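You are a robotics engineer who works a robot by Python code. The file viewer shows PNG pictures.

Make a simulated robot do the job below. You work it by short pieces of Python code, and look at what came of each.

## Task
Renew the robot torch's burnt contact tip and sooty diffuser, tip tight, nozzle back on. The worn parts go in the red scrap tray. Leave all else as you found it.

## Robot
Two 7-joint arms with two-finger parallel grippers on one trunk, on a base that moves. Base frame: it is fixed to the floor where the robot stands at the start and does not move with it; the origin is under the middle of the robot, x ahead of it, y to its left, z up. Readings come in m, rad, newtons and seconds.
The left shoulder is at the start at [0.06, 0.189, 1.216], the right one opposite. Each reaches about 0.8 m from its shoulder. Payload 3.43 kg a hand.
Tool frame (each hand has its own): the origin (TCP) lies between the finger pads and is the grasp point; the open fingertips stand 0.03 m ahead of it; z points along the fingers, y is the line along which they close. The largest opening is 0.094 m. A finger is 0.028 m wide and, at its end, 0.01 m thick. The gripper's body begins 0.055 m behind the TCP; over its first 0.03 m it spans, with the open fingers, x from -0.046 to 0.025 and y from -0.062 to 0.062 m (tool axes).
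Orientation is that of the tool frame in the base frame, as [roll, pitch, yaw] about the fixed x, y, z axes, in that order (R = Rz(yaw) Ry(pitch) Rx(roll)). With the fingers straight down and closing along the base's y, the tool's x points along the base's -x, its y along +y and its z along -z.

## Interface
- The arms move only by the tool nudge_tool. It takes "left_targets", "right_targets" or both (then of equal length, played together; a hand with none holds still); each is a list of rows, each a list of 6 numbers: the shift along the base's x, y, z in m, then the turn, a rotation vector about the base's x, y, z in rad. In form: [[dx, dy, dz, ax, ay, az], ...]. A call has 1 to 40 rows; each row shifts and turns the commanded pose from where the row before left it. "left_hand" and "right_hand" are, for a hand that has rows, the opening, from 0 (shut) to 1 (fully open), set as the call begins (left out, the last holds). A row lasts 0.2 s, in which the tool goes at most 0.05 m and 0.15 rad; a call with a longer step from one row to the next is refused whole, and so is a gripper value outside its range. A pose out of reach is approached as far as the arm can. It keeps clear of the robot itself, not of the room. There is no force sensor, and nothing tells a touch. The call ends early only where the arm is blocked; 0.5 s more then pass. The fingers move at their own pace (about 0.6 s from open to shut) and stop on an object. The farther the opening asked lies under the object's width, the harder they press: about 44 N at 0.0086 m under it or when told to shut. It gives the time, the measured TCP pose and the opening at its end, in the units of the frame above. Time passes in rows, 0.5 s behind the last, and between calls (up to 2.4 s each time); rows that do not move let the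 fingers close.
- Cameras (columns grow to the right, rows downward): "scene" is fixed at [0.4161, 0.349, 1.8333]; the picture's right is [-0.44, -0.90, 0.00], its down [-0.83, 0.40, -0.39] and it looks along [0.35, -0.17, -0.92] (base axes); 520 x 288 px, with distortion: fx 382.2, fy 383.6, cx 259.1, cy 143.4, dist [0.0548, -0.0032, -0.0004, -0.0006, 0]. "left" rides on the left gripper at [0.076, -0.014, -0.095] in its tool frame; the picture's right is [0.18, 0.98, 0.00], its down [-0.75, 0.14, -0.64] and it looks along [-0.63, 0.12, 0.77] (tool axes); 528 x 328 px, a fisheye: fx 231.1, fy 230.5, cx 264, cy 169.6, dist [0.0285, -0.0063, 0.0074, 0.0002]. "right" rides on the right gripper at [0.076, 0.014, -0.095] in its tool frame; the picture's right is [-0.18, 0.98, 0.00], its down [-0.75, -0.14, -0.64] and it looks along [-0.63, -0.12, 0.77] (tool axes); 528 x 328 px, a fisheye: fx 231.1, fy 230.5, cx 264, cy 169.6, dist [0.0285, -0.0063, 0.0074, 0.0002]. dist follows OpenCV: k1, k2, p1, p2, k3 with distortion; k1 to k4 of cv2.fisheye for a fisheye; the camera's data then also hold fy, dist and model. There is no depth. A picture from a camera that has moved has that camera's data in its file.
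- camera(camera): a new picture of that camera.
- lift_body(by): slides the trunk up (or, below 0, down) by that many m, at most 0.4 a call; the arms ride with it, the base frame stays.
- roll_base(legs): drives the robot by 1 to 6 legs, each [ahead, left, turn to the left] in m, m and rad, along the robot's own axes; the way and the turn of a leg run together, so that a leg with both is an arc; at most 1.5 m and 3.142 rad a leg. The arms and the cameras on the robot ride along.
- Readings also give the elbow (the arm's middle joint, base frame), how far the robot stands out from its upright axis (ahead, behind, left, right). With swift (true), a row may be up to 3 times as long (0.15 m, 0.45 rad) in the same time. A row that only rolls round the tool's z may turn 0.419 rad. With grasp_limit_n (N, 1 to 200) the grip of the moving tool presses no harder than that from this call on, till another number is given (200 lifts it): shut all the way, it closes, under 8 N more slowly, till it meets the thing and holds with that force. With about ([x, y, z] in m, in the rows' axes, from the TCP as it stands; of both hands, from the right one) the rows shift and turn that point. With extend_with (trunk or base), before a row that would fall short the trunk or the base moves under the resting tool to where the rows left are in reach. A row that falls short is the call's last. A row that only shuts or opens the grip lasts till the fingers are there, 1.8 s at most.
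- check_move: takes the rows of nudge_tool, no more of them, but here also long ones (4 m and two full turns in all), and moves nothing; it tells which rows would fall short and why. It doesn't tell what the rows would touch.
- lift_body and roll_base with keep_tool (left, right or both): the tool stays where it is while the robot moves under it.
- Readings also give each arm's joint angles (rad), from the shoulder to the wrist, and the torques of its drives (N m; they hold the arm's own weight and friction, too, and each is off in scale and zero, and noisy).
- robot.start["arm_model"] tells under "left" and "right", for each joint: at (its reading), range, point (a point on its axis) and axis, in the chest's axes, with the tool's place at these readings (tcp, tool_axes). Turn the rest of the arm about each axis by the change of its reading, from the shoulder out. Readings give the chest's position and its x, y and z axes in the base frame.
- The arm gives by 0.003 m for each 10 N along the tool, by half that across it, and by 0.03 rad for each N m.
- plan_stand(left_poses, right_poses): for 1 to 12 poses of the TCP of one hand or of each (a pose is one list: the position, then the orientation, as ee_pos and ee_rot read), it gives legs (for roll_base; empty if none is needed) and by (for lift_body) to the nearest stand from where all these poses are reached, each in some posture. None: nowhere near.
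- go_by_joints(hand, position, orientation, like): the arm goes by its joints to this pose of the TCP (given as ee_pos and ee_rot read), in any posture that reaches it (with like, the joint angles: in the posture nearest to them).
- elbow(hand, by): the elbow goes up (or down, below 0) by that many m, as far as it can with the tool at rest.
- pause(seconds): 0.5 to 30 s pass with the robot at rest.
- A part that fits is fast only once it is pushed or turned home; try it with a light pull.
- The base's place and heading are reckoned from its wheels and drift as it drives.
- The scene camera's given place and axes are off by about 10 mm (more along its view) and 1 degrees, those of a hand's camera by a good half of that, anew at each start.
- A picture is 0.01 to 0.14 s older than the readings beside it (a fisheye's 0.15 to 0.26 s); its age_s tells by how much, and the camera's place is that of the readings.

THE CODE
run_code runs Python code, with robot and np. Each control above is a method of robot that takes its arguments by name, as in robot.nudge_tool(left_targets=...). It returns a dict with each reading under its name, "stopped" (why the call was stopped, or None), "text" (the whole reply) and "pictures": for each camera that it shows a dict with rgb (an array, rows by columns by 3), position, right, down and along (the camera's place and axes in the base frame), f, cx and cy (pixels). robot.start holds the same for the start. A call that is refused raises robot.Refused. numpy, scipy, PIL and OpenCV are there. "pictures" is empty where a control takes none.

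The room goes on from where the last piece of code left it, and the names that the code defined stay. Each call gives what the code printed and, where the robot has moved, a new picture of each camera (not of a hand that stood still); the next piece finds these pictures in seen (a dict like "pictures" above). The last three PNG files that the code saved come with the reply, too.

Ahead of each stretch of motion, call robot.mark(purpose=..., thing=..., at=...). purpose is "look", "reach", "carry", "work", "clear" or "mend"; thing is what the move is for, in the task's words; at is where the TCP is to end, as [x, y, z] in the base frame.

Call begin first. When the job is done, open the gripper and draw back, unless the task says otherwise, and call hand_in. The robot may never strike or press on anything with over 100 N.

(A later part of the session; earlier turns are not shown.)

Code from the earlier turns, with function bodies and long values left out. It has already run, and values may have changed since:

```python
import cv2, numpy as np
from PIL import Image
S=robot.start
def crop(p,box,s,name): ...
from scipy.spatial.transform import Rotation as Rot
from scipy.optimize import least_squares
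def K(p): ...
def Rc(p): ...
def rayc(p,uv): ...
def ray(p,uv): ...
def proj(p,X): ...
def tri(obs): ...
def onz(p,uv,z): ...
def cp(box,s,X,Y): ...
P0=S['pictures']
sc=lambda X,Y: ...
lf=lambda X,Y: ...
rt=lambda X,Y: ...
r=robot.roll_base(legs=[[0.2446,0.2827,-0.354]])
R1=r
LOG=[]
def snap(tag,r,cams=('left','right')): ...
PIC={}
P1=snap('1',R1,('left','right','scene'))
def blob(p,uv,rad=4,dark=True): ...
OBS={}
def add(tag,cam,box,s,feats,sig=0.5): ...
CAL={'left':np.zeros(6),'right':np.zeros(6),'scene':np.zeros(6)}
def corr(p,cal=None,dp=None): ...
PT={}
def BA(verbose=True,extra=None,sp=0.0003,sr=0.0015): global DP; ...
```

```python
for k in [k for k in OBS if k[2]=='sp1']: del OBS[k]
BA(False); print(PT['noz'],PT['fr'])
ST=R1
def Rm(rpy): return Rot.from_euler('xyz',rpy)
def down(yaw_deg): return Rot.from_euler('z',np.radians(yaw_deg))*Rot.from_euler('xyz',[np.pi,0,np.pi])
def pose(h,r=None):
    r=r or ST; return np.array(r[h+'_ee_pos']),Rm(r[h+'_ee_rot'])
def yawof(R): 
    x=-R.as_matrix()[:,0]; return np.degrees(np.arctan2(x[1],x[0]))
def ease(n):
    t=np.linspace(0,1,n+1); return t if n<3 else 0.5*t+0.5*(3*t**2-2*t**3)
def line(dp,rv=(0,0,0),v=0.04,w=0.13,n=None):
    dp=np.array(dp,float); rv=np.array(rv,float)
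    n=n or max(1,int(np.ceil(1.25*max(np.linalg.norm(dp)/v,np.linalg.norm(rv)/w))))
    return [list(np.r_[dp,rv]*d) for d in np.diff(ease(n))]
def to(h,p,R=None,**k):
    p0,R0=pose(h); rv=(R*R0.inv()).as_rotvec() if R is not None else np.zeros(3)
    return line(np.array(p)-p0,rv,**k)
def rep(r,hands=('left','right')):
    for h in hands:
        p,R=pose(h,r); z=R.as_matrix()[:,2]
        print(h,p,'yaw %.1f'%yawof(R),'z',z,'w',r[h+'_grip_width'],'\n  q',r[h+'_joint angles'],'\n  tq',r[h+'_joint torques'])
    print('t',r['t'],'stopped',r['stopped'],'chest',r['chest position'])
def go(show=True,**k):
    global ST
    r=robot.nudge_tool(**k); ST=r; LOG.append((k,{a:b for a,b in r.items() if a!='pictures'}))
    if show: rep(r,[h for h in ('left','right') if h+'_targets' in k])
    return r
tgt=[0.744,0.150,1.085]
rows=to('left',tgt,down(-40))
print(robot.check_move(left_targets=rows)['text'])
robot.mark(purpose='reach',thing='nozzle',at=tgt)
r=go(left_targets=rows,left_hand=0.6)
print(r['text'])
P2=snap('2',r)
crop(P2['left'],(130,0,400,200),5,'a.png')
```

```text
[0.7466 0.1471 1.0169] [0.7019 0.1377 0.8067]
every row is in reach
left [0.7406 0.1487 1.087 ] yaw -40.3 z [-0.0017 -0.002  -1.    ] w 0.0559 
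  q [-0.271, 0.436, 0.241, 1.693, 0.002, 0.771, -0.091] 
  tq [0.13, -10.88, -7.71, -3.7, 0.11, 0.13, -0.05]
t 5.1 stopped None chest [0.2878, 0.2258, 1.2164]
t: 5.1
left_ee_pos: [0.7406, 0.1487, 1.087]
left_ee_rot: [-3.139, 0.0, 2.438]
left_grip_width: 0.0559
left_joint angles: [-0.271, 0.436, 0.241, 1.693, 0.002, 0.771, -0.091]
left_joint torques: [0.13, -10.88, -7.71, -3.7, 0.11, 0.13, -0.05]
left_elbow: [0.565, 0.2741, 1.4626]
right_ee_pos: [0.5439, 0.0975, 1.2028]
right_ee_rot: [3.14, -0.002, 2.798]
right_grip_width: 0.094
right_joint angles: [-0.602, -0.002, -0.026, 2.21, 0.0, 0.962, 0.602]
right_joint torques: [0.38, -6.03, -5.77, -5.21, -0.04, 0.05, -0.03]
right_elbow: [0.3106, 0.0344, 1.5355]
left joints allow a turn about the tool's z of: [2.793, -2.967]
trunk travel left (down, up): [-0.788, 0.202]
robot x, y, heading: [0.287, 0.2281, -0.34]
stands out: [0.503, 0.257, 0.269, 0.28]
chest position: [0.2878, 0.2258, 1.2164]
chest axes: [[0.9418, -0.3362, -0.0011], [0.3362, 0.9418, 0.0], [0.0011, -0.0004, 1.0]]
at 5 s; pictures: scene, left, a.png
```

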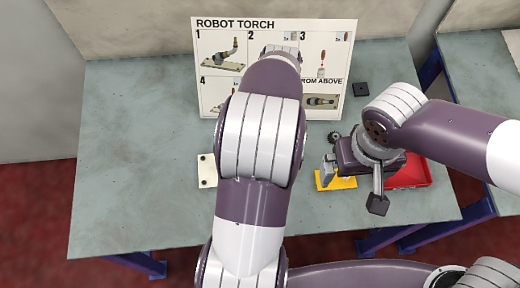

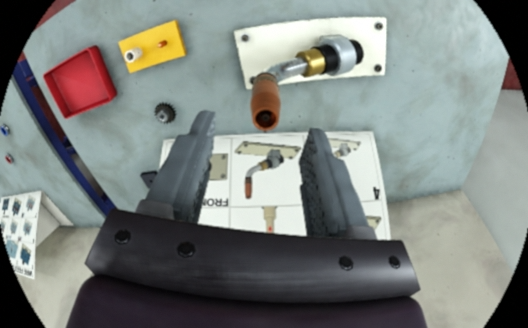

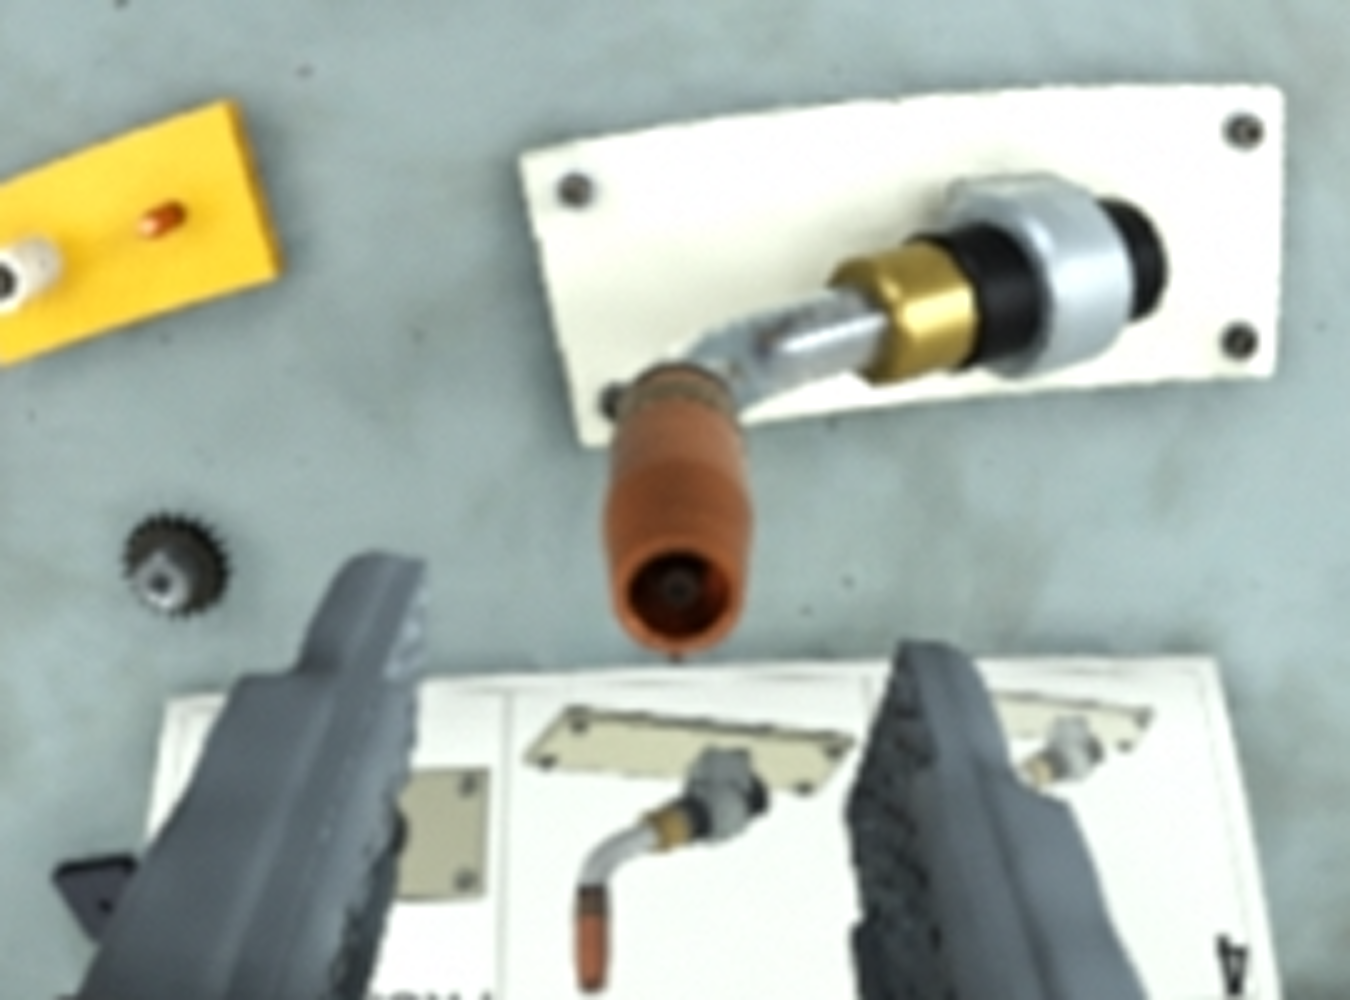

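```python
add('2','left',(130,0),5,dict(fr=(574,190,5),fl=(1242,130,5),bl=(1239,342,5),gear=(160,581),noz=(678,595),y_fl=(226,99),y_bl=(277,277),card_br=(167,697),card_bl=(1215,658),diff=(1,284),tip=(146,229),s2=(306,70,3),s3=(849,581,3),s4=(809,610,3)))
add('1','left',(60,0),6,dict(s2=(444,52,3)))
add('1','right',(205,70),7,dict(s2=(505,61,3)))
add('1','left',(40,95),6,dict(card_bl=(1298,270)))
BA()
for k in [('0','left'),('0','right'),('0','scene'),('1','left')]:
    for n in ('s2',): print(k,n,proj(corr(PIC[k]),PT[n]))
crop(P2['left'],(235,62,300,142),14,'a.png')
```

```text
cost 13.561548316638856 n 184 99
L [ 0.0008 -0.0051  0.     -0.0034 -0.0016 -0.0031] [0.0025 0.0031 0.0032 0.0044 0.0046 0.0041]
R [ 0.0027  0.0013 -0.0046  0.0054 -0.0016  0.0056] [0.0028 0.003  0.0029 0.0048 0.0053 0.0047]
S [-0.0017 -0.0018  0.0136  0.004   0.01   -0.0004] base [ 0.0003  0.0041 -0.     -0.0002 -0.0006 -0.0049]
bl [0.8364 0.3106 0.8158] [4.1884 2.9415 4.6449]
br [0.7648 0.1152 0.8165] [3.8907 3.0458 5.0636]
card_bl [0.9605 0.2694 0.8088] [5.6212 3.5074 5.9521]
card_br [ 0.7754 -0.1079  0.8018] [4.4439 5.5588 6.8169]
diff [ 0.6148 -0.021   0.8389] [3.0429 3.4936 5.203 ]
fl [0.77   0.3354 0.8146] [3.7853 2.7189 4.6965]
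fr [0.6987 0.1393 0.8143] [3.3574 2.7502 4.9484]
gear [ 0.731  -0.0576  0.8233] [3.8878 4.0901 5.4313]
noz [0.7427 0.1501 1.0214] [3.4961 2.8147 3.9936]
s2 [0.6201 0.0876 0.8021] [2.9301 2.814  5.3252]
tip [0.6329 0.0297 0.836 ] [3.0702 3.3341 5.5461]
y_bl [0.6702 0.0453 0.8152] [3.3044 3.1976 5.3173]
y_br [ 0.6326 -0.0586  0.8139] [3.3241 3.8836 5.6189]
y_fl [0.6136 0.0659 0.8131] [2.94   2.9507 5.3011]
y_fr [ 0.5765 -0.0377  0.8138] [2.9787 3.6205 5.6506]
{('0', 'left'): {'y_fr': [-0.7, -0.3]}}
('0', 'left') s2 [180.4577 126.1812]
('0', 'right') s2 [328.8201 161.9887]
('0', 'scene') s2 [308.9508 193.1415]
('1', 'left') s2 [133.2385   8.7783]
at 5 s; pictures: a.png
```

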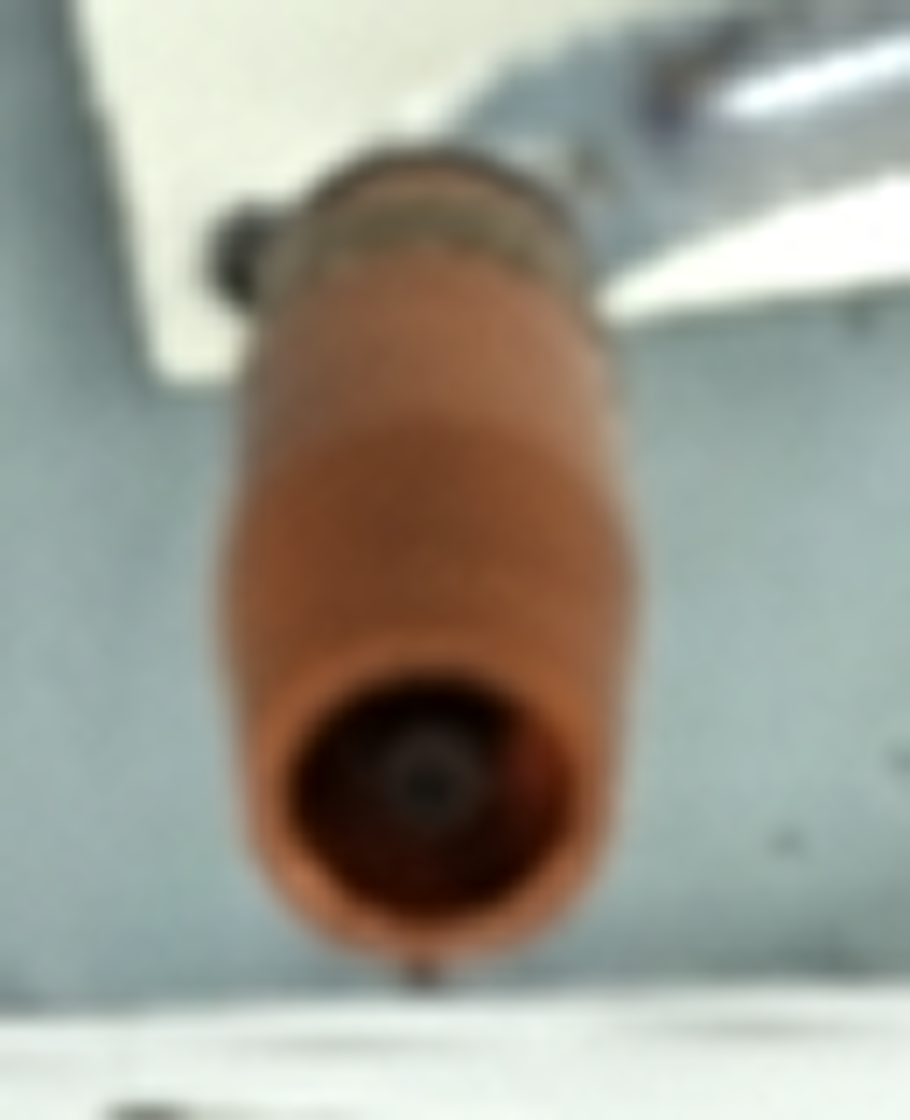

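```python
def crop2(p,box,s,gam=1.0):
    x0,y0,x1,y1=box
    c=cv2.resize(p['rgb'][y0:y1,x0:x1],None,fx=s,fy=s,interpolation=cv2.INTER_CUBIC)
    return (255*(c/255.)**gam).astype(np.uint8)
def sv(name,ims,ax=1): Image.fromarray(np.concatenate(ims,ax)).save(name)
sv('a.png',[crop2(PIC[('0','left')],(140,95,200,175),12,.7),crop2(PIC[('0','left')],(315,120,375,200),12,.7)])
sv('b.png',[crop2(PIC[('2','left')],(170,100,230,180),12,.7),crop2(PIC[('2','left')],(285,115,345,195),12,.7)])
sv('c.png',[crop2(PIC[('1','right')],(150,120,210,200),12,.7),crop2(PIC[('1','right')],(320,95,380,175),12,.7)])
```

```text
at 5 s; pictures: a.png, b.png, c.png
```

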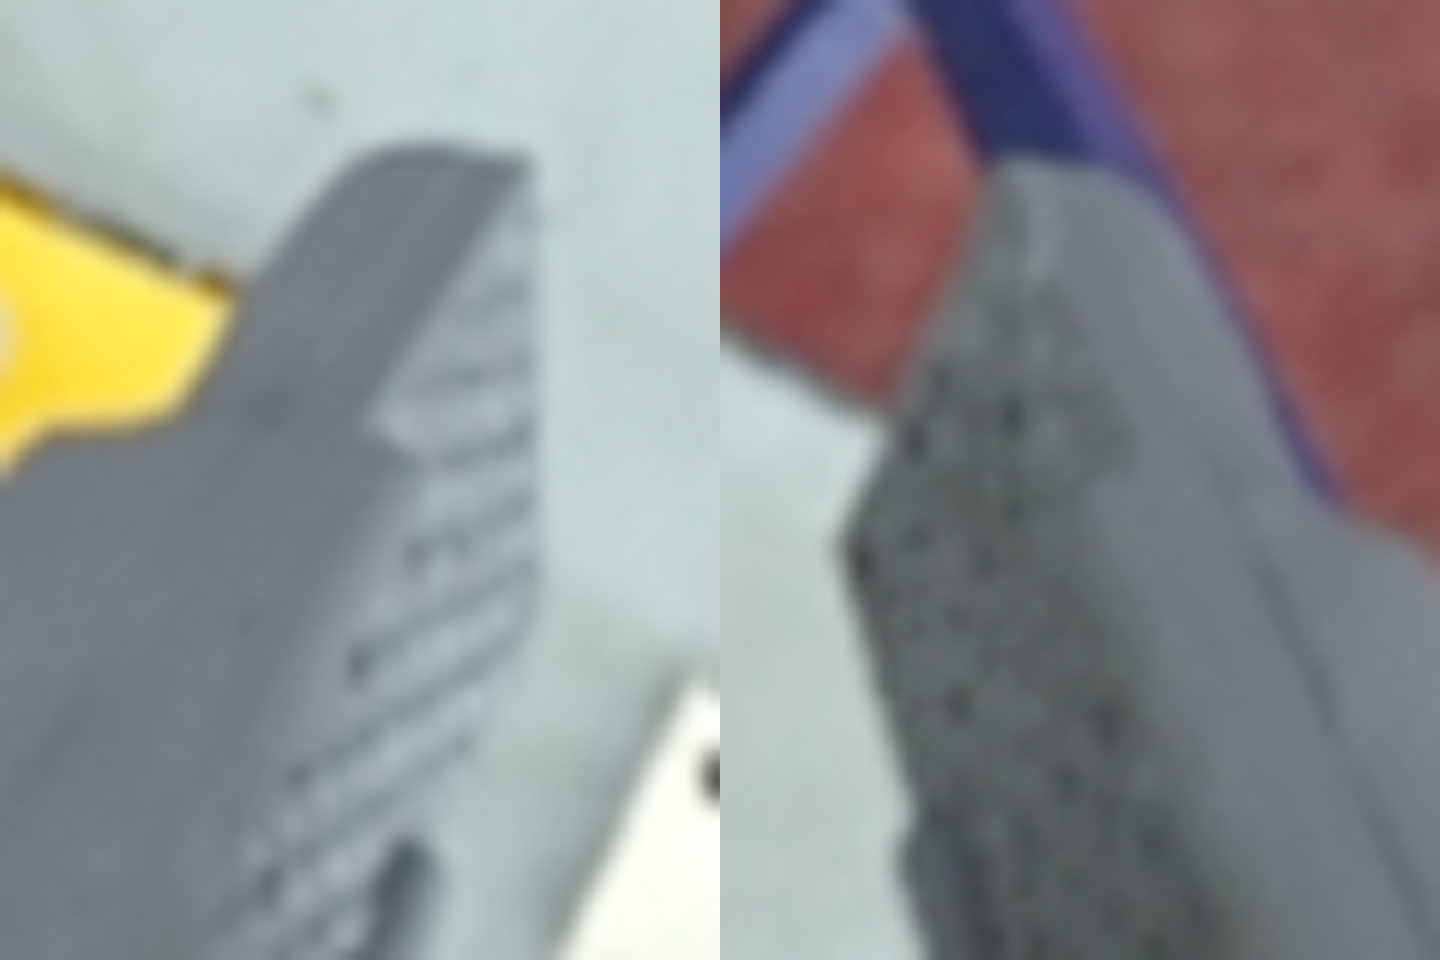

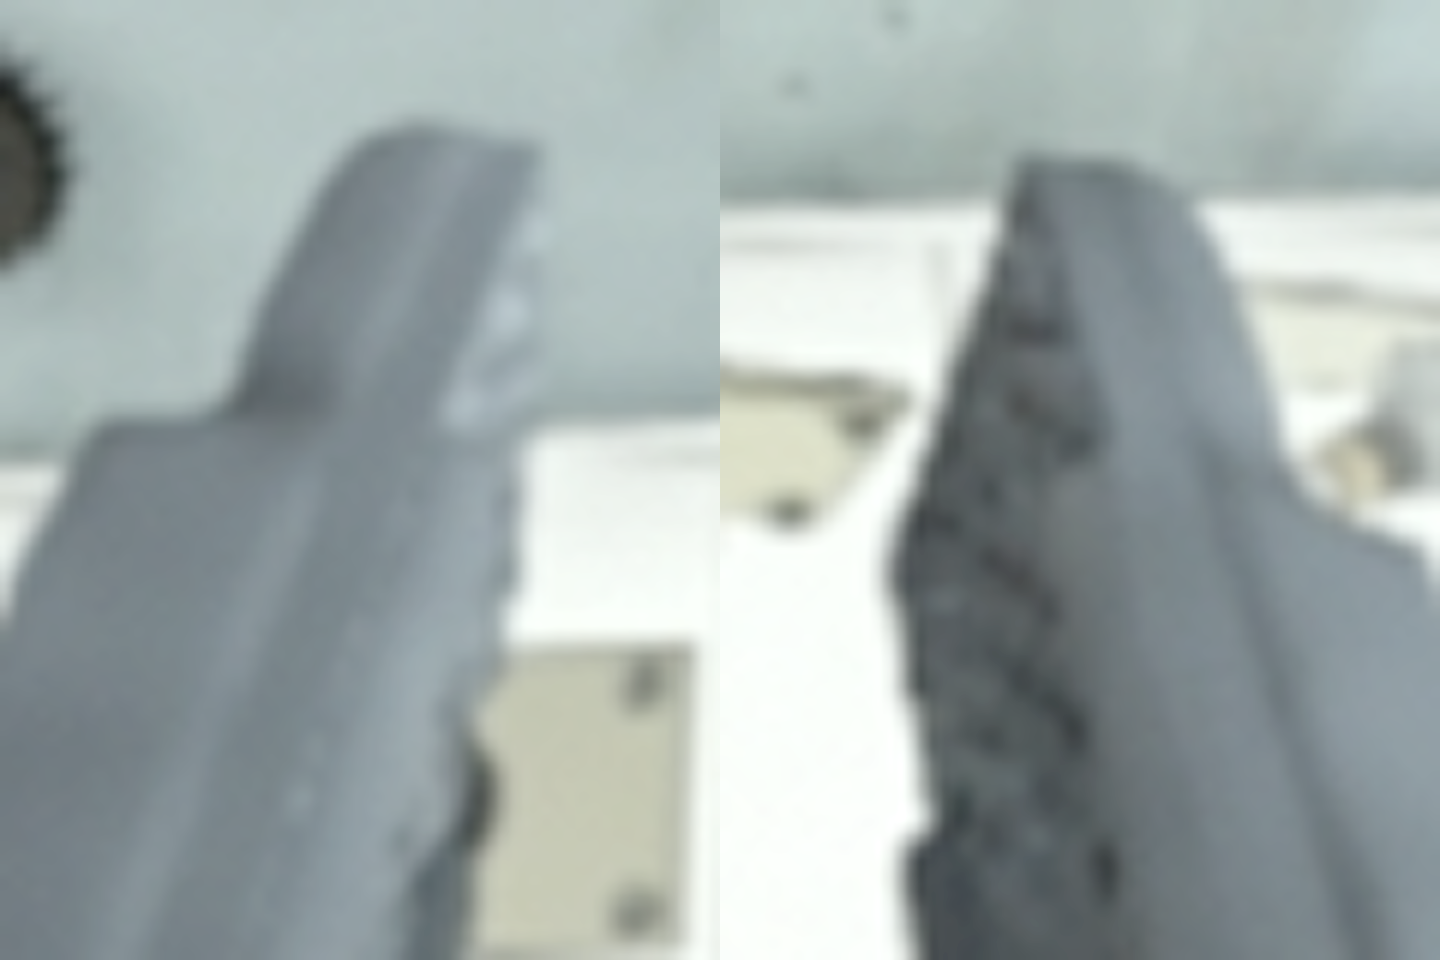

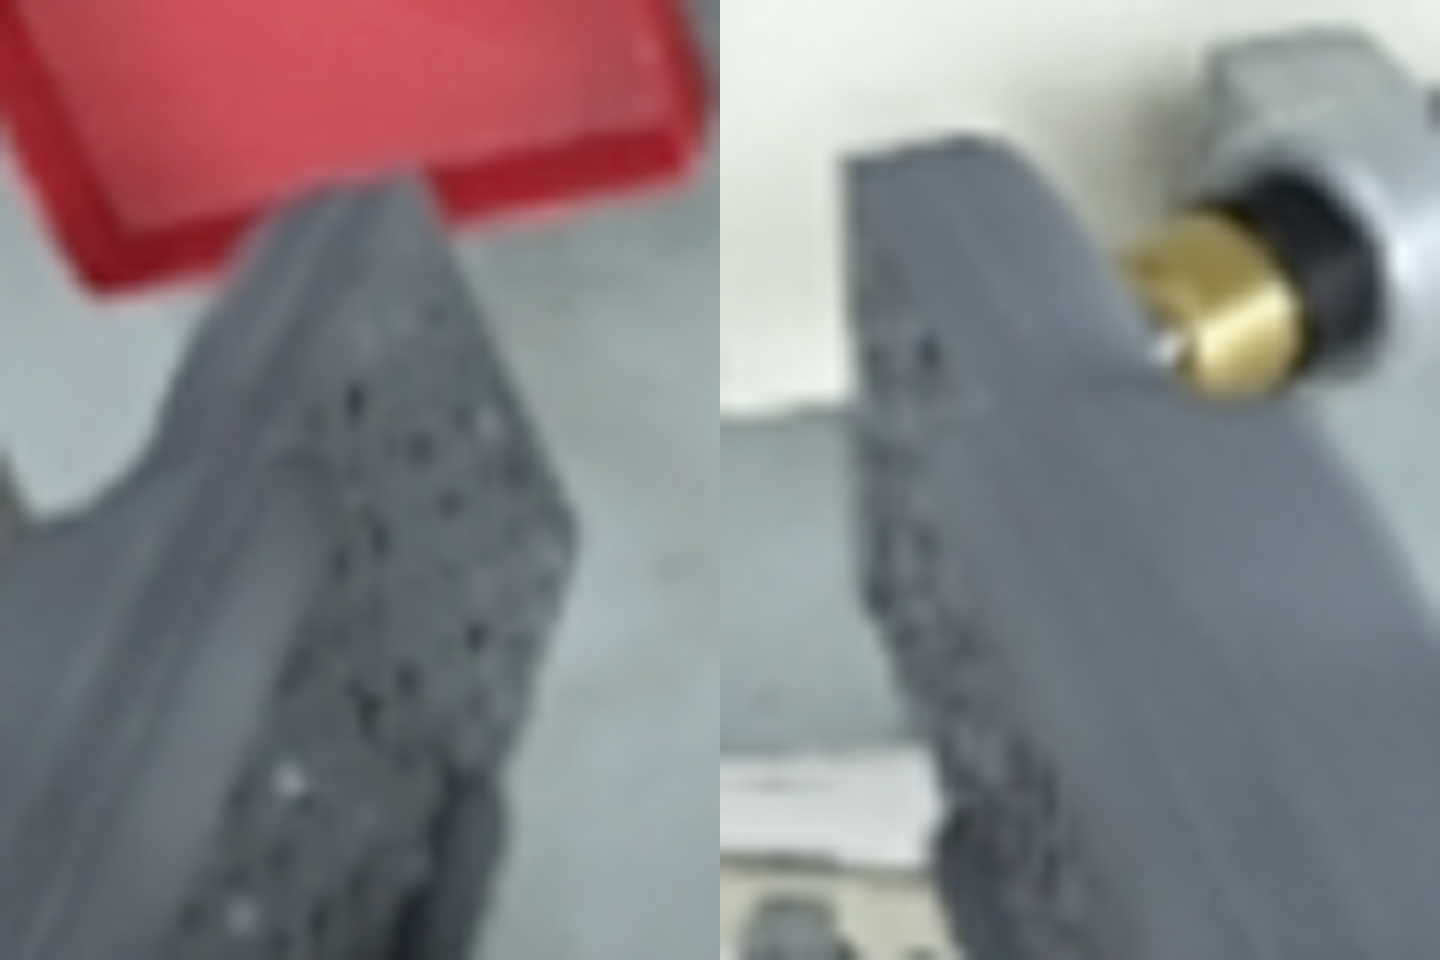

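```python
for c in ('left','right'):
    PIC[('0',c)]['tcp']=np.array(S[c+'_ee_pos']); PIC[('0',c)]['rot']=np.array(S[c+'_ee_rot'])
def toolcam(c):
    Ps=[];Rs=[]
    for k,p in PIC.items():
        if k[1]==c:
            R=Rm(p['rot']).as_matrix(); Ps.append(R.T@(p['position']-p['tcp'])); Rs.append(R.T@Rc(p))
    q=dict(PIC[('0',c)]); q['position']=np.mean(Ps,0); R=Rot.from_matrix(Rs).mean().as_matrix(); q['right'],q['down'],q['along']=R.T
    print(c,q['position'],np.std(Ps,0),R.T)
    return q
TC={c:toolcam(c) for c in ('left','right')}
FO=[] # cam, sx, sy, w, uv, sig
def fo(c,w,sy,box,near,far=None,s=12):
    FO.append((c,1,sy,w,cp(box,s,*near),0.4))
    if far: FO.append((c,-1,sy,w,cp(box,s,*far),1.0))
fo('left',.0941,-1,(140,95),(533,155),(540,590)); fo('left',.0941,1,(315,120),(270,155),(116,545))
fo('left',.0559,-1,(170,100),(543,145),(522,575)); fo('left',.0559,1,(285,115),(295,157),(167,565))
fo('right',.094,-1,(150,120),(418,160),(580,530)); fo('right',.094,1,(320,95),(122,157),(142,595))
for c,sx,sy,w,uv,sg in FO:
    q=corr(TC[c]); o,d=ray(q,uv); print(c,sx,sy,w,o+d*(0.03-o[2])/d[2], o+d*(sy*w/2-o[1])/d[1])
sv('a.png',[crop2(PIC[('1','left')],(100,215,420,285),4,.6),crop2(PIC[('1','right')],(100,205,420,275),4,.5)],0)
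```

```text
left [ 0.0764 -0.013  -0.0955] [0.0006 0.0003 0.0009] [[ 0.1844  0.9828  0.0004]
 [-0.7534  0.1416 -0.6421]
 [-0.6312  0.1181  0.7666]]
right [ 0.0775  0.0131 -0.0938] [0.0004 0.0001 0.0005] [[-0.1843  0.9829  0.0018]
 [-0.7537 -0.1402 -0.6421]
 [-0.6309 -0.1197  0.7666]]
left 1 -1 0.0941 [ 0.0176 -0.0498  0.03  ] [ 0.0223 -0.0471  0.0208]
left -1 -1 0.0941 [-0.0089 -0.0496  0.03  ] [-0.0026 -0.0471  0.0214]
left 1 1 0.0941 [0.0179 0.0452 0.03  ] [0.0159 0.0471 0.0338]
left -1 1 0.0941 [-0.0089  0.046   0.03  ] [-0.0105  0.0471  0.0322]
left 1 -1 0.0559 [ 0.0175 -0.0309  0.03  ] [ 0.0278 -0.0279  0.0099]
left -1 -1 0.0559 [-0.0086 -0.0303  0.03  ] [ 0.0036 -0.0279  0.0133]
left 1 1 0.0559 [0.0173 0.0266 0.03  ] [0.0151 0.028  0.0342]
left -1 1 0.0559 [-0.0096  0.0273  0.03  ] [-0.011   0.028   0.0319]
right 1 -1 0.094 [ 0.0158 -0.0496  0.03  ] [ 0.0183 -0.047   0.0249]
right -1 -1 0.094 [-0.0108 -0.0498  0.03  ] [-0.007  -0.047   0.0246]
right 1 1 0.094 [0.0156 0.045  0.03  ] [0.0112 0.047  0.0389]
right -1 1 0.094 [-0.0119  0.0452  0.03  ] [-0.0174  0.047   0.0378]
at 5 s; pictures: a.png
```

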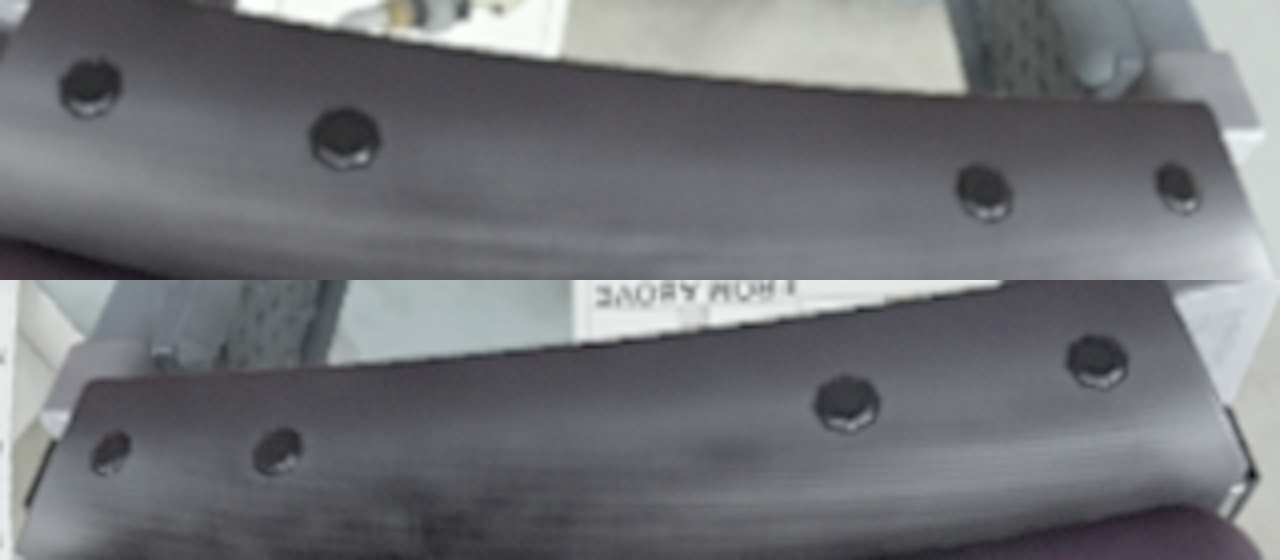

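```python
for k,p in PIC.items():
    if k[1]!='scene':
        R=Rm(p['rot']).as_matrix(); print(k,R.T@(p['position']-p['tcp']),Rot.from_matrix(Rc(TC[k[1]]).T@R.T@Rc(p)).as_rotvec())
TC['left']['position']=np.array([.076,-.014,-.095]);TC['right']['position']=np.array([.076,.014,-.095])
for c,sg in (('left',1),('right',-1)):
    TC[c]['right']=np.array([sg*.1845,.9828,0]);TC[c]['down']=np.array([-.7536,sg*.1414,-.6419]);TC[c]['along']=np.array([-.6309,sg*.1185,.7668])
SO=[('left',-1,1,cp((100,215),4,90,88)),('left',-1,0,cp((100,215),4,345,139)),('left',1,0,cp((100,215),4,985,192)),('left',1,1,cp((100,215),4,1178,188)),
('right',-1,1,cp((100,205),4,110,173)),('right',-1,0,cp((100,205),4,278,171)),('right',1,0,cp((100,205),4,847,123)),('right',1,1,cp((100,205),4,1097,82))]
GP=np.array([.0135,.03,0.,0.,.02,-.06,.025,.05]) # a, ztip, xc, gap, screw x, z, y0, y1
def BA(verbose=True,extra=None,sp=0.0005,sr=0.0015,show=None):
    global DP,GP
    from collections import Counter
    cnt=Counter(k[2] for k in OBS); names=sorted(n for n in cnt if cnt[n]>=2)
    pics=sorted({k[:2] for k in OBS})
    hp=[k for k in pics if k[1]!='scene']
    for n in names:
        if n not in PT: PT[n]=tri([(corr(PIC[k[:2]]),v[0]) for k,v in OBS.items() if k[2]==n])[0]
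    x0=np.r_[CAL['left'],CAL['right'],CAL['scene'],np.zeros(6),GP,np.concatenate([DP.get(k,np.zeros(6)) for k in hp]),np.concatenate([PT[n] for n in names])]
    byp={k:[(names.index(o[2]),v) for o,v in OBS.items() if o[:2]==k and o[2] in names] for k in pics}
    o=32+6*len(hp)
    def f(x,det=False):
        cal=dict(left=x[:6],right=x[6:12],scene=x[12:18]); b=x[18:24]; g=x[24:32]; X=x[o:].reshape(-1,3)
        res=[x[:3]/.004,x[3:6]/.008,x[6:9]/.004,x[9:12]/.008,x[12:15]/.012,x[15:18]/.017,b/np.array([.01,.01,.001,.002,.002,.02]),(g[:4]-[.0137,.03,0,0])/[.0005,.0007,.001,.0005]]
        out={}
        for c in ('left','right'):
            q=corr(TC[c],cal[c]); A=[];U=[];W=[]
            for cc,sx,sy,w,uv,sg in FO:
                if cc==c: A.append([g[2]+sx*g[0],sy*(w/2+g[3]),g[1]]);U.append(uv);W.append(sg)
            for cc,sy,i,uv in SO:
                if cc==c: A.append([g[4],sy*g[6+i],g[5]]);U.append(uv);W.append(.4)
            e=proj(q,np.array(A))-U; res.append((e/np.array(W)[:,None]).ravel()); out[c]=np.round(e,1).tolist()
        for k in pics:
            if not byp[k]: continue
            dp=None
            if k in hp:
                i=hp.index(k); dp=x[32+6*i:38+6*i]; res+= [dp[:3]/sp,dp[3:]/sr]
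            q=corr(PIC[k],cal[k[1]],dp)
            Xk=X[[i for i,_ in byp[k]]]
            if k[0]=='0': Xk=Rot.from_rotvec(b[3:]).apply(Xk)+b[:3]
            e=np.atleast_2d(proj(q,Xk))-np.array([v[0] for _,v in byp[k]])
            out[k]={names[i]:np.round(ee,1).tolist() for (i,_),ee in zip(byp[k],e) if np.abs(ee).max()>0.7}
            res.append((e/np.array([v[1] for _,v in byp[k]])[:,None]).ravel())
        if extra: res.append(extra(cal,dict(zip(names,X))))
        return out if det else np.concatenate(res)
    s=least_squares(f,x0,x_scale=0.001,loss='soft_l1',f_scale=2.0,max_nfev=25)
    x=s.x; CAL.update(left=x[:6],right=x[6:12],scene=x[12:18]); GP=x[24:32]
    DP={k:x[32+6*i:38+6*i] for i,k in enumerate(hp)}
    sd=np.sqrt(np.diag(np.linalg.pinv(s.jac.T@s.jac)))
    for i,n in enumerate(names): PT[n]=x[o+3*i:o+3*i+3]
    if verbose:
        print('cost',s.cost,'n',len(s.fun),len(x)); print('L',CAL['left'],sd[:6]);print('R',CAL['right'],sd[6:12]);print('S',CAL['scene'],'base',x[18:24]);print('G',GP)
        for i,n in enumerate(names):
            if show is None or n in show: print(n,PT[n],np.round(sd[o+3*i:o+3*i+3]*1000,1))
        print({k:v for k,v in f(x,True).items() if v and (show is None or k not in ('left','right'))})
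BA()
```

```text
('1', 'left') [ 0.0761 -0.0126 -0.0948] [ 0.0016 -0.0019  0.0013]
('1', 'right') [ 0.0771  0.013  -0.0932] [ 0.0003  0.0007 -0.0004]
('0', 'left') [ 0.0773 -0.0133 -0.0967] [-0.0004  0.001  -0.0005]
('0', 'right') [ 0.0774  0.0133 -0.094 ] [-0.0002 -0.0005  0.0009]
('2', 'left') [ 0.0759 -0.0132 -0.095 ] [-0.0012  0.0008 -0.0008]
('2', 'right') [ 0.0781  0.0131 -0.0943] [-0.0001 -0.0002 -0.0005]
cost 22.260958701852125 n 228 107
L [ 0.0027 -0.0021  0.0018 -0.0068  0.0015 -0.0015] [0.0003 0.001  0.0014 0.0034 0.002  0.0014]
R [ 0.0038  0.0001 -0.0049 -0.0012 -0.0003  0.0057] [0.0004 0.001  0.0014 0.003  0.0019 0.0016]
S [-0.0053 -0.0036  0.008   0.0071  0.0063  0.0003] base [ 0.0033  0.0077  0.      0.     -0.0008 -0.0051]
G [ 0.0134  0.03    0.0002  0.0007  0.0254 -0.0649  0.0211  0.0385]
bl [0.8433 0.3127 0.8128] [1.8 1.  2.6]
br [0.7712 0.1153 0.8128] [1.8 1.1 2.8]
card_bl [0.9687 0.2712 0.8063] [3.4 1.3 4.6]
card_br [ 0.7823 -0.1104  0.7973] [2.2 3.8 5. ]
diff [ 0.6197 -0.0228  0.8343] [1.4 1.5 2.6]
fl [0.7762 0.3377 0.8114] [1.6 1.  2.5]
fr [0.7044 0.1395 0.8103] [1.4 1.  2.4]
gear [ 0.7373 -0.0596  0.8191] [1.7 1.8 2.9]
noz [0.748  0.1501 1.0198] [1.4 1.1 2.3]
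s2 [0.625  0.0872 0.7974] [1.4 1.1 2.5]
tip [0.6379 0.0286 0.8316] [1.4 1.6 3.2]
y_bl [0.6757 0.0444 0.8108] [1.5 1.4 2.8]
y_br [ 0.6379 -0.0608  0.8088] [1.6 1.8 2.9]
y_fl [0.6184 0.0652 0.8083] [1.4 1.3 2.7]
y_fr [ 0.5811 -0.0397  0.8085] [1.5 1.7 2.9]
{'left': [[0.0, 0.2], [-0.3, 0.6], [0.2, 0.4], [-0.8, 0.1], [0.3, 0.0], [-0.7, 0.8], [0.0, -0.4], [-1.1, -0.7], [-0.1, -0.1], [0.1, -0.1], [0.0, 0.1], [-0.0, 0.1]], 'right': [[0.1, 0.1], [0.3, 0.0], [0.1, -0.2], [-0.4, -1.3], [-0.0, -0.0], [0.0, 0.2], [0.1, 0.1], [-0.2, -0.2]], ('0', 'left'): {'y_fr': [-0.8, -0.3]}}
at 5 s; pictures: none, as the robot has not moved
```

```python
def ring(c,r,z,n=48):
    a=np.linspace(0,2*np.pi,n); return np.c_[c[0]+r*np.cos(a),c[1]+r*np.sin(a),np.full(n,z)]
def cq(k): return corr(PIC[k],None,DP.get(k))
def over(p,q,curves,ctr,half,s,gam=1.0,col=(0,255,0)):
    u,v=np.round(proj(q,ctr)).astype(int); hx,hy=half
    im=cv2.copyMakeBorder(p['rgb'],100,100,100,100,cv2.BORDER_CONSTANT)
    x0,y0=u-hx,v-hy
    c=crop2({'rgb':im},(x0+100,y0+100,u+hx+100,v+hy+100),s,gam).copy()
    for cv in curves:
        w=(np.atleast_2d(proj(q,cv))-[x0,y0]+.5)*s-.5
        for a in w: cv2.circle(c,(int(round(a[0])),int(round(a[1]))),1,col,-1)
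    print('box',(x0,y0),'s',s)
    return c
N=PT['noz']
cur=[ring(N,.0075,N[2]),ring(N,.010,N[2]),ring(N,.0125,N[2]-.025),ring(N,.0125,N[2]-.075)]
sv('a.png',[over(PIC[k],cq(k),cur,N-[0,0,.035],(30,40),12) for k in [('1','left'),('2','left')]])
```

```text
box (np.int64(103), np.int64(49)) s 12
box (np.int64(235), np.int64(61)) s 12
at 5 s; pictures: a.png
```

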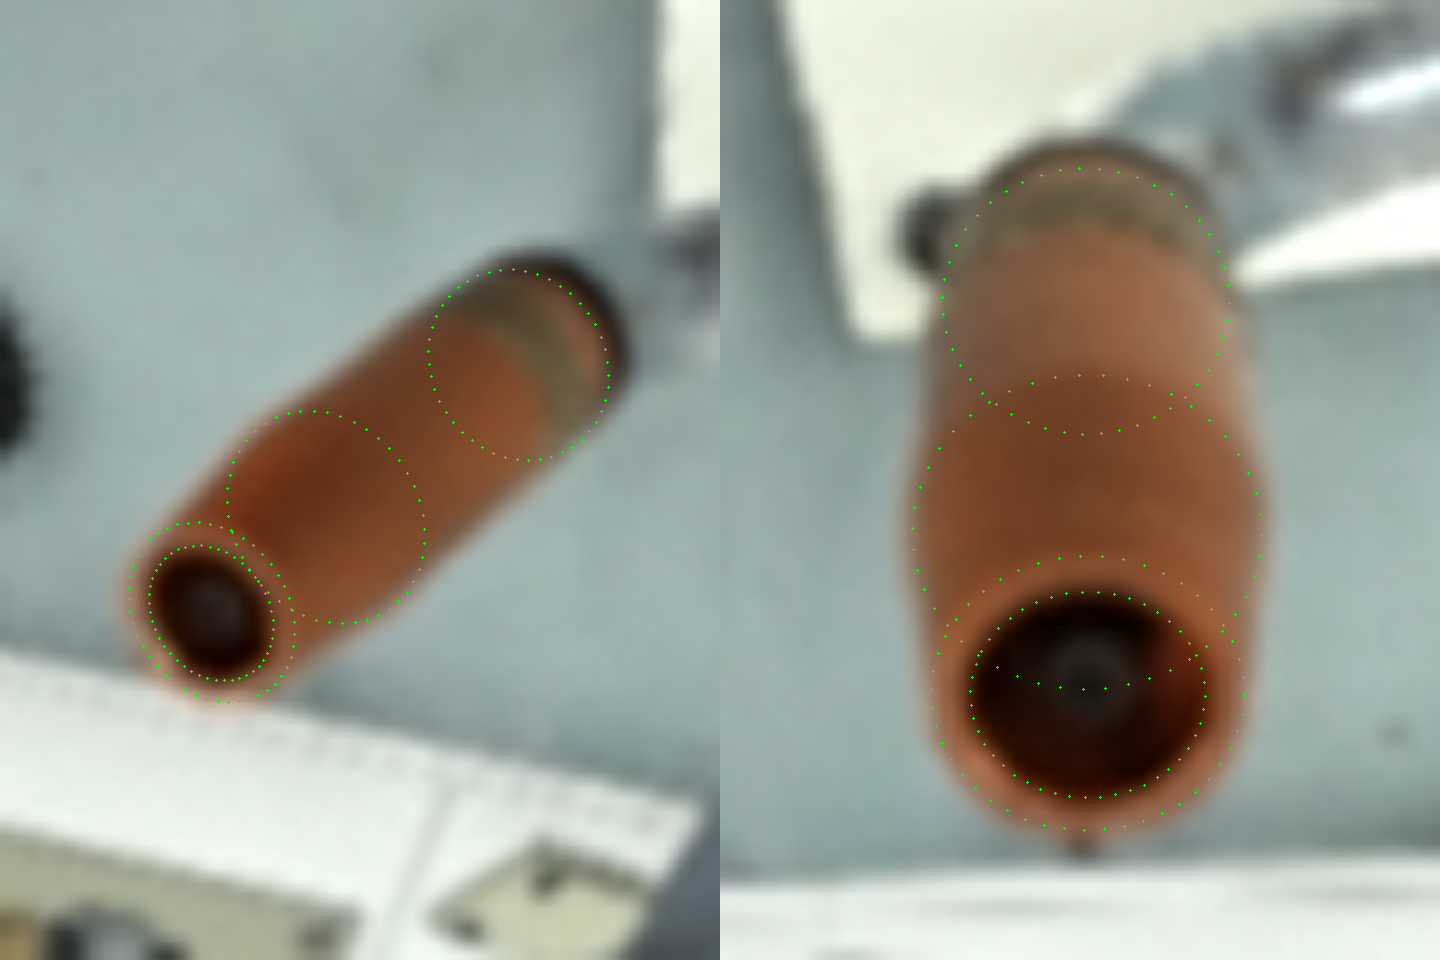

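```python
def tcpcam(p):
    q=TC[p['cam']]; R=Rc(p)@Rc(q).T; return p['position']-R@q['position'],Rot.from_matrix(R)
print(tcpcam(P2['left'])[0],pose('left')[0])
tgt=np.array([0.748,0.1501,0.995])
p0,R0=pose('left'); n=8
s=ease(n); sx=np.clip(s*2,0,1)
d=tgt-p0; rv=(down(-40)*R0.inv()).as_rotvec()
L=[list(np.r_[d[:2]*a,d[2]*b,rv*a]) for a,b in zip(np.diff(sx),np.diff(s))]
Rr=to('right',[0.605,0.03,1.11],down(-30),n=n)
print(robot.check_move(left_targets=L,right_targets=Rr)['text'])
robot.mark(purpose='reach',thing='nozzle',at=list(tgt))
r=go(left_targets=L,right_targets=Rr,right_hand=0.3)
P3=snap('3',r)
print(tcpcam(P3['left'])[0])
sv('a.png',[over(P3['left'],cq(('3','left')),cur,N-[0,0,.035],(60,90),6),over(P3['right'],cq(('3','right')),cur,N-[0,0,.035],(60,90),6)])
```

```text
[0.7413 0.1492 1.0871] [0.7406 0.1487 1.087 ]
every row is in reach
left [0.75   0.1506 0.9936] yaw -39.8 z [ 0.0004 -0.0011 -1.    ] w 0.0559 
  q [-0.255, 0.611, 0.335, 1.637, 0.003, 0.557, -0.099] 
  tq [-0.23, -12.42, -7.64, -2.66, 0.08, 0.08, -0.03]
right [0.6029 0.0324 1.1113] yaw -29.9 z [-0.0035 -0.0021 -1.    ] w 0.0276 
  q [-0.358, 0.251, 0.101, 2.122, -0.005, 0.668, 0.543] 
  tq [0.31, -9.52, -6.8, -4.21, -0.04, -0.01, -0.02]
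t 7.8 stopped None chest [0.2883, 0.2256, 1.2163]
[0.7501 0.1518 0.9943]
box (np.int64(194), np.int64(66)) s 6
box (np.int64(352), np.int64(34)) s 6
at 8 s; pictures: scene, right, left, a.png
```

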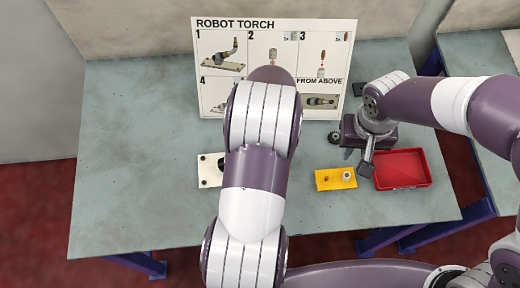

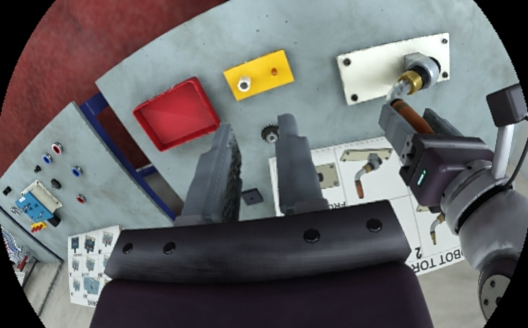

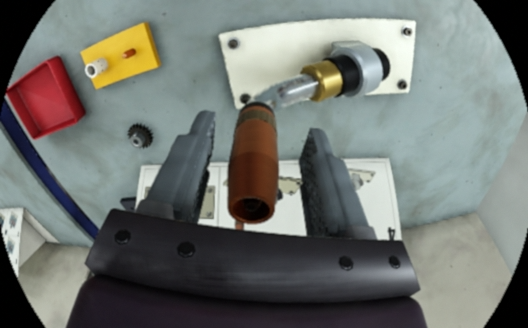

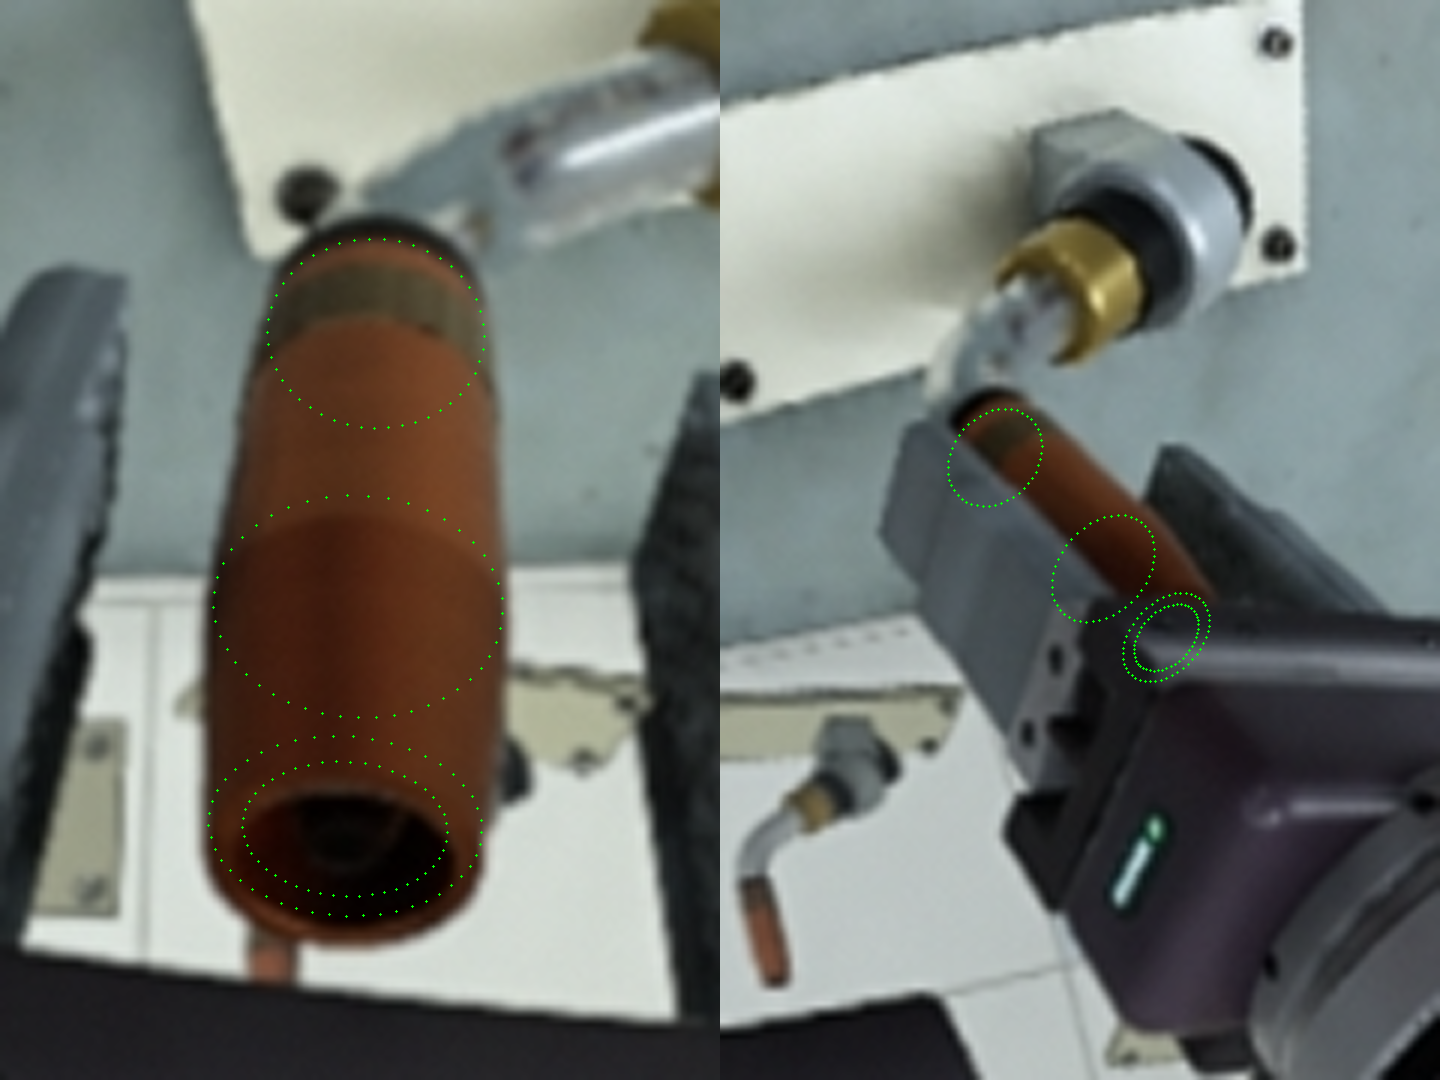

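```python
def auto(k,names,rad=None,tol=3.0,dark=True):
    p=PIC[k]; q=cq(k)
    for n in names:
        uv=proj(q,PT[n]); dist=np.linalg.norm(PT[n]-q['position'])
        rd=rad or (int(round(0.0075*231/dist+1)) if n in('fr','fl','br','bl') else 3)
        try: u2=blob(p,uv,rd,dark)
        except Exception as e: print('fail',n); continue
        e=np.array(u2)-uv; print(k,n,np.round(uv,1),np.round(e,1),rd)
        if np.linalg.norm(e)<tol: OBS[k+(n,)]=(np.array(u2),0.25)
auto(('3','left'),['fr','fl','bl','s2']); auto(('3','right'),['fr','fl','bl','br','s2'])
add('3','left',(194,66),6,dict(noz=(346,857)))
sv('a.png',[crop2(P3['left'],(70,10,190,170),6),crop2(P3['right'],(200,10,320,170),6)])
```

```text
('3', 'left') fr [233.2  43.3] [-0.5  0.3] 7
('3', 'left') fl [405.6  30.8] [0.6 0.5] 6
('3', 'left') bl [401.5  83.7] [0.1 0.7] 6
('3', 'left') s2 [164.2  13.7] [-0.4 -0.1] 3
('3', 'right') fr [347.   62.8] [-0.5 -1.1] 5
('3', 'right') fl [443.5  41.6] [ 0.6 -0.9] 4
('3', 'right') bl [444.4  75.4] [ 0.1 -0.8] 4
('3', 'right') br [354.5  98.1] [-0.5 -0.9] 5
('3', 'right') s2 [295.7  43.5] [-0.6 -0.9] 3
at 8 s; pictures: a.png
```

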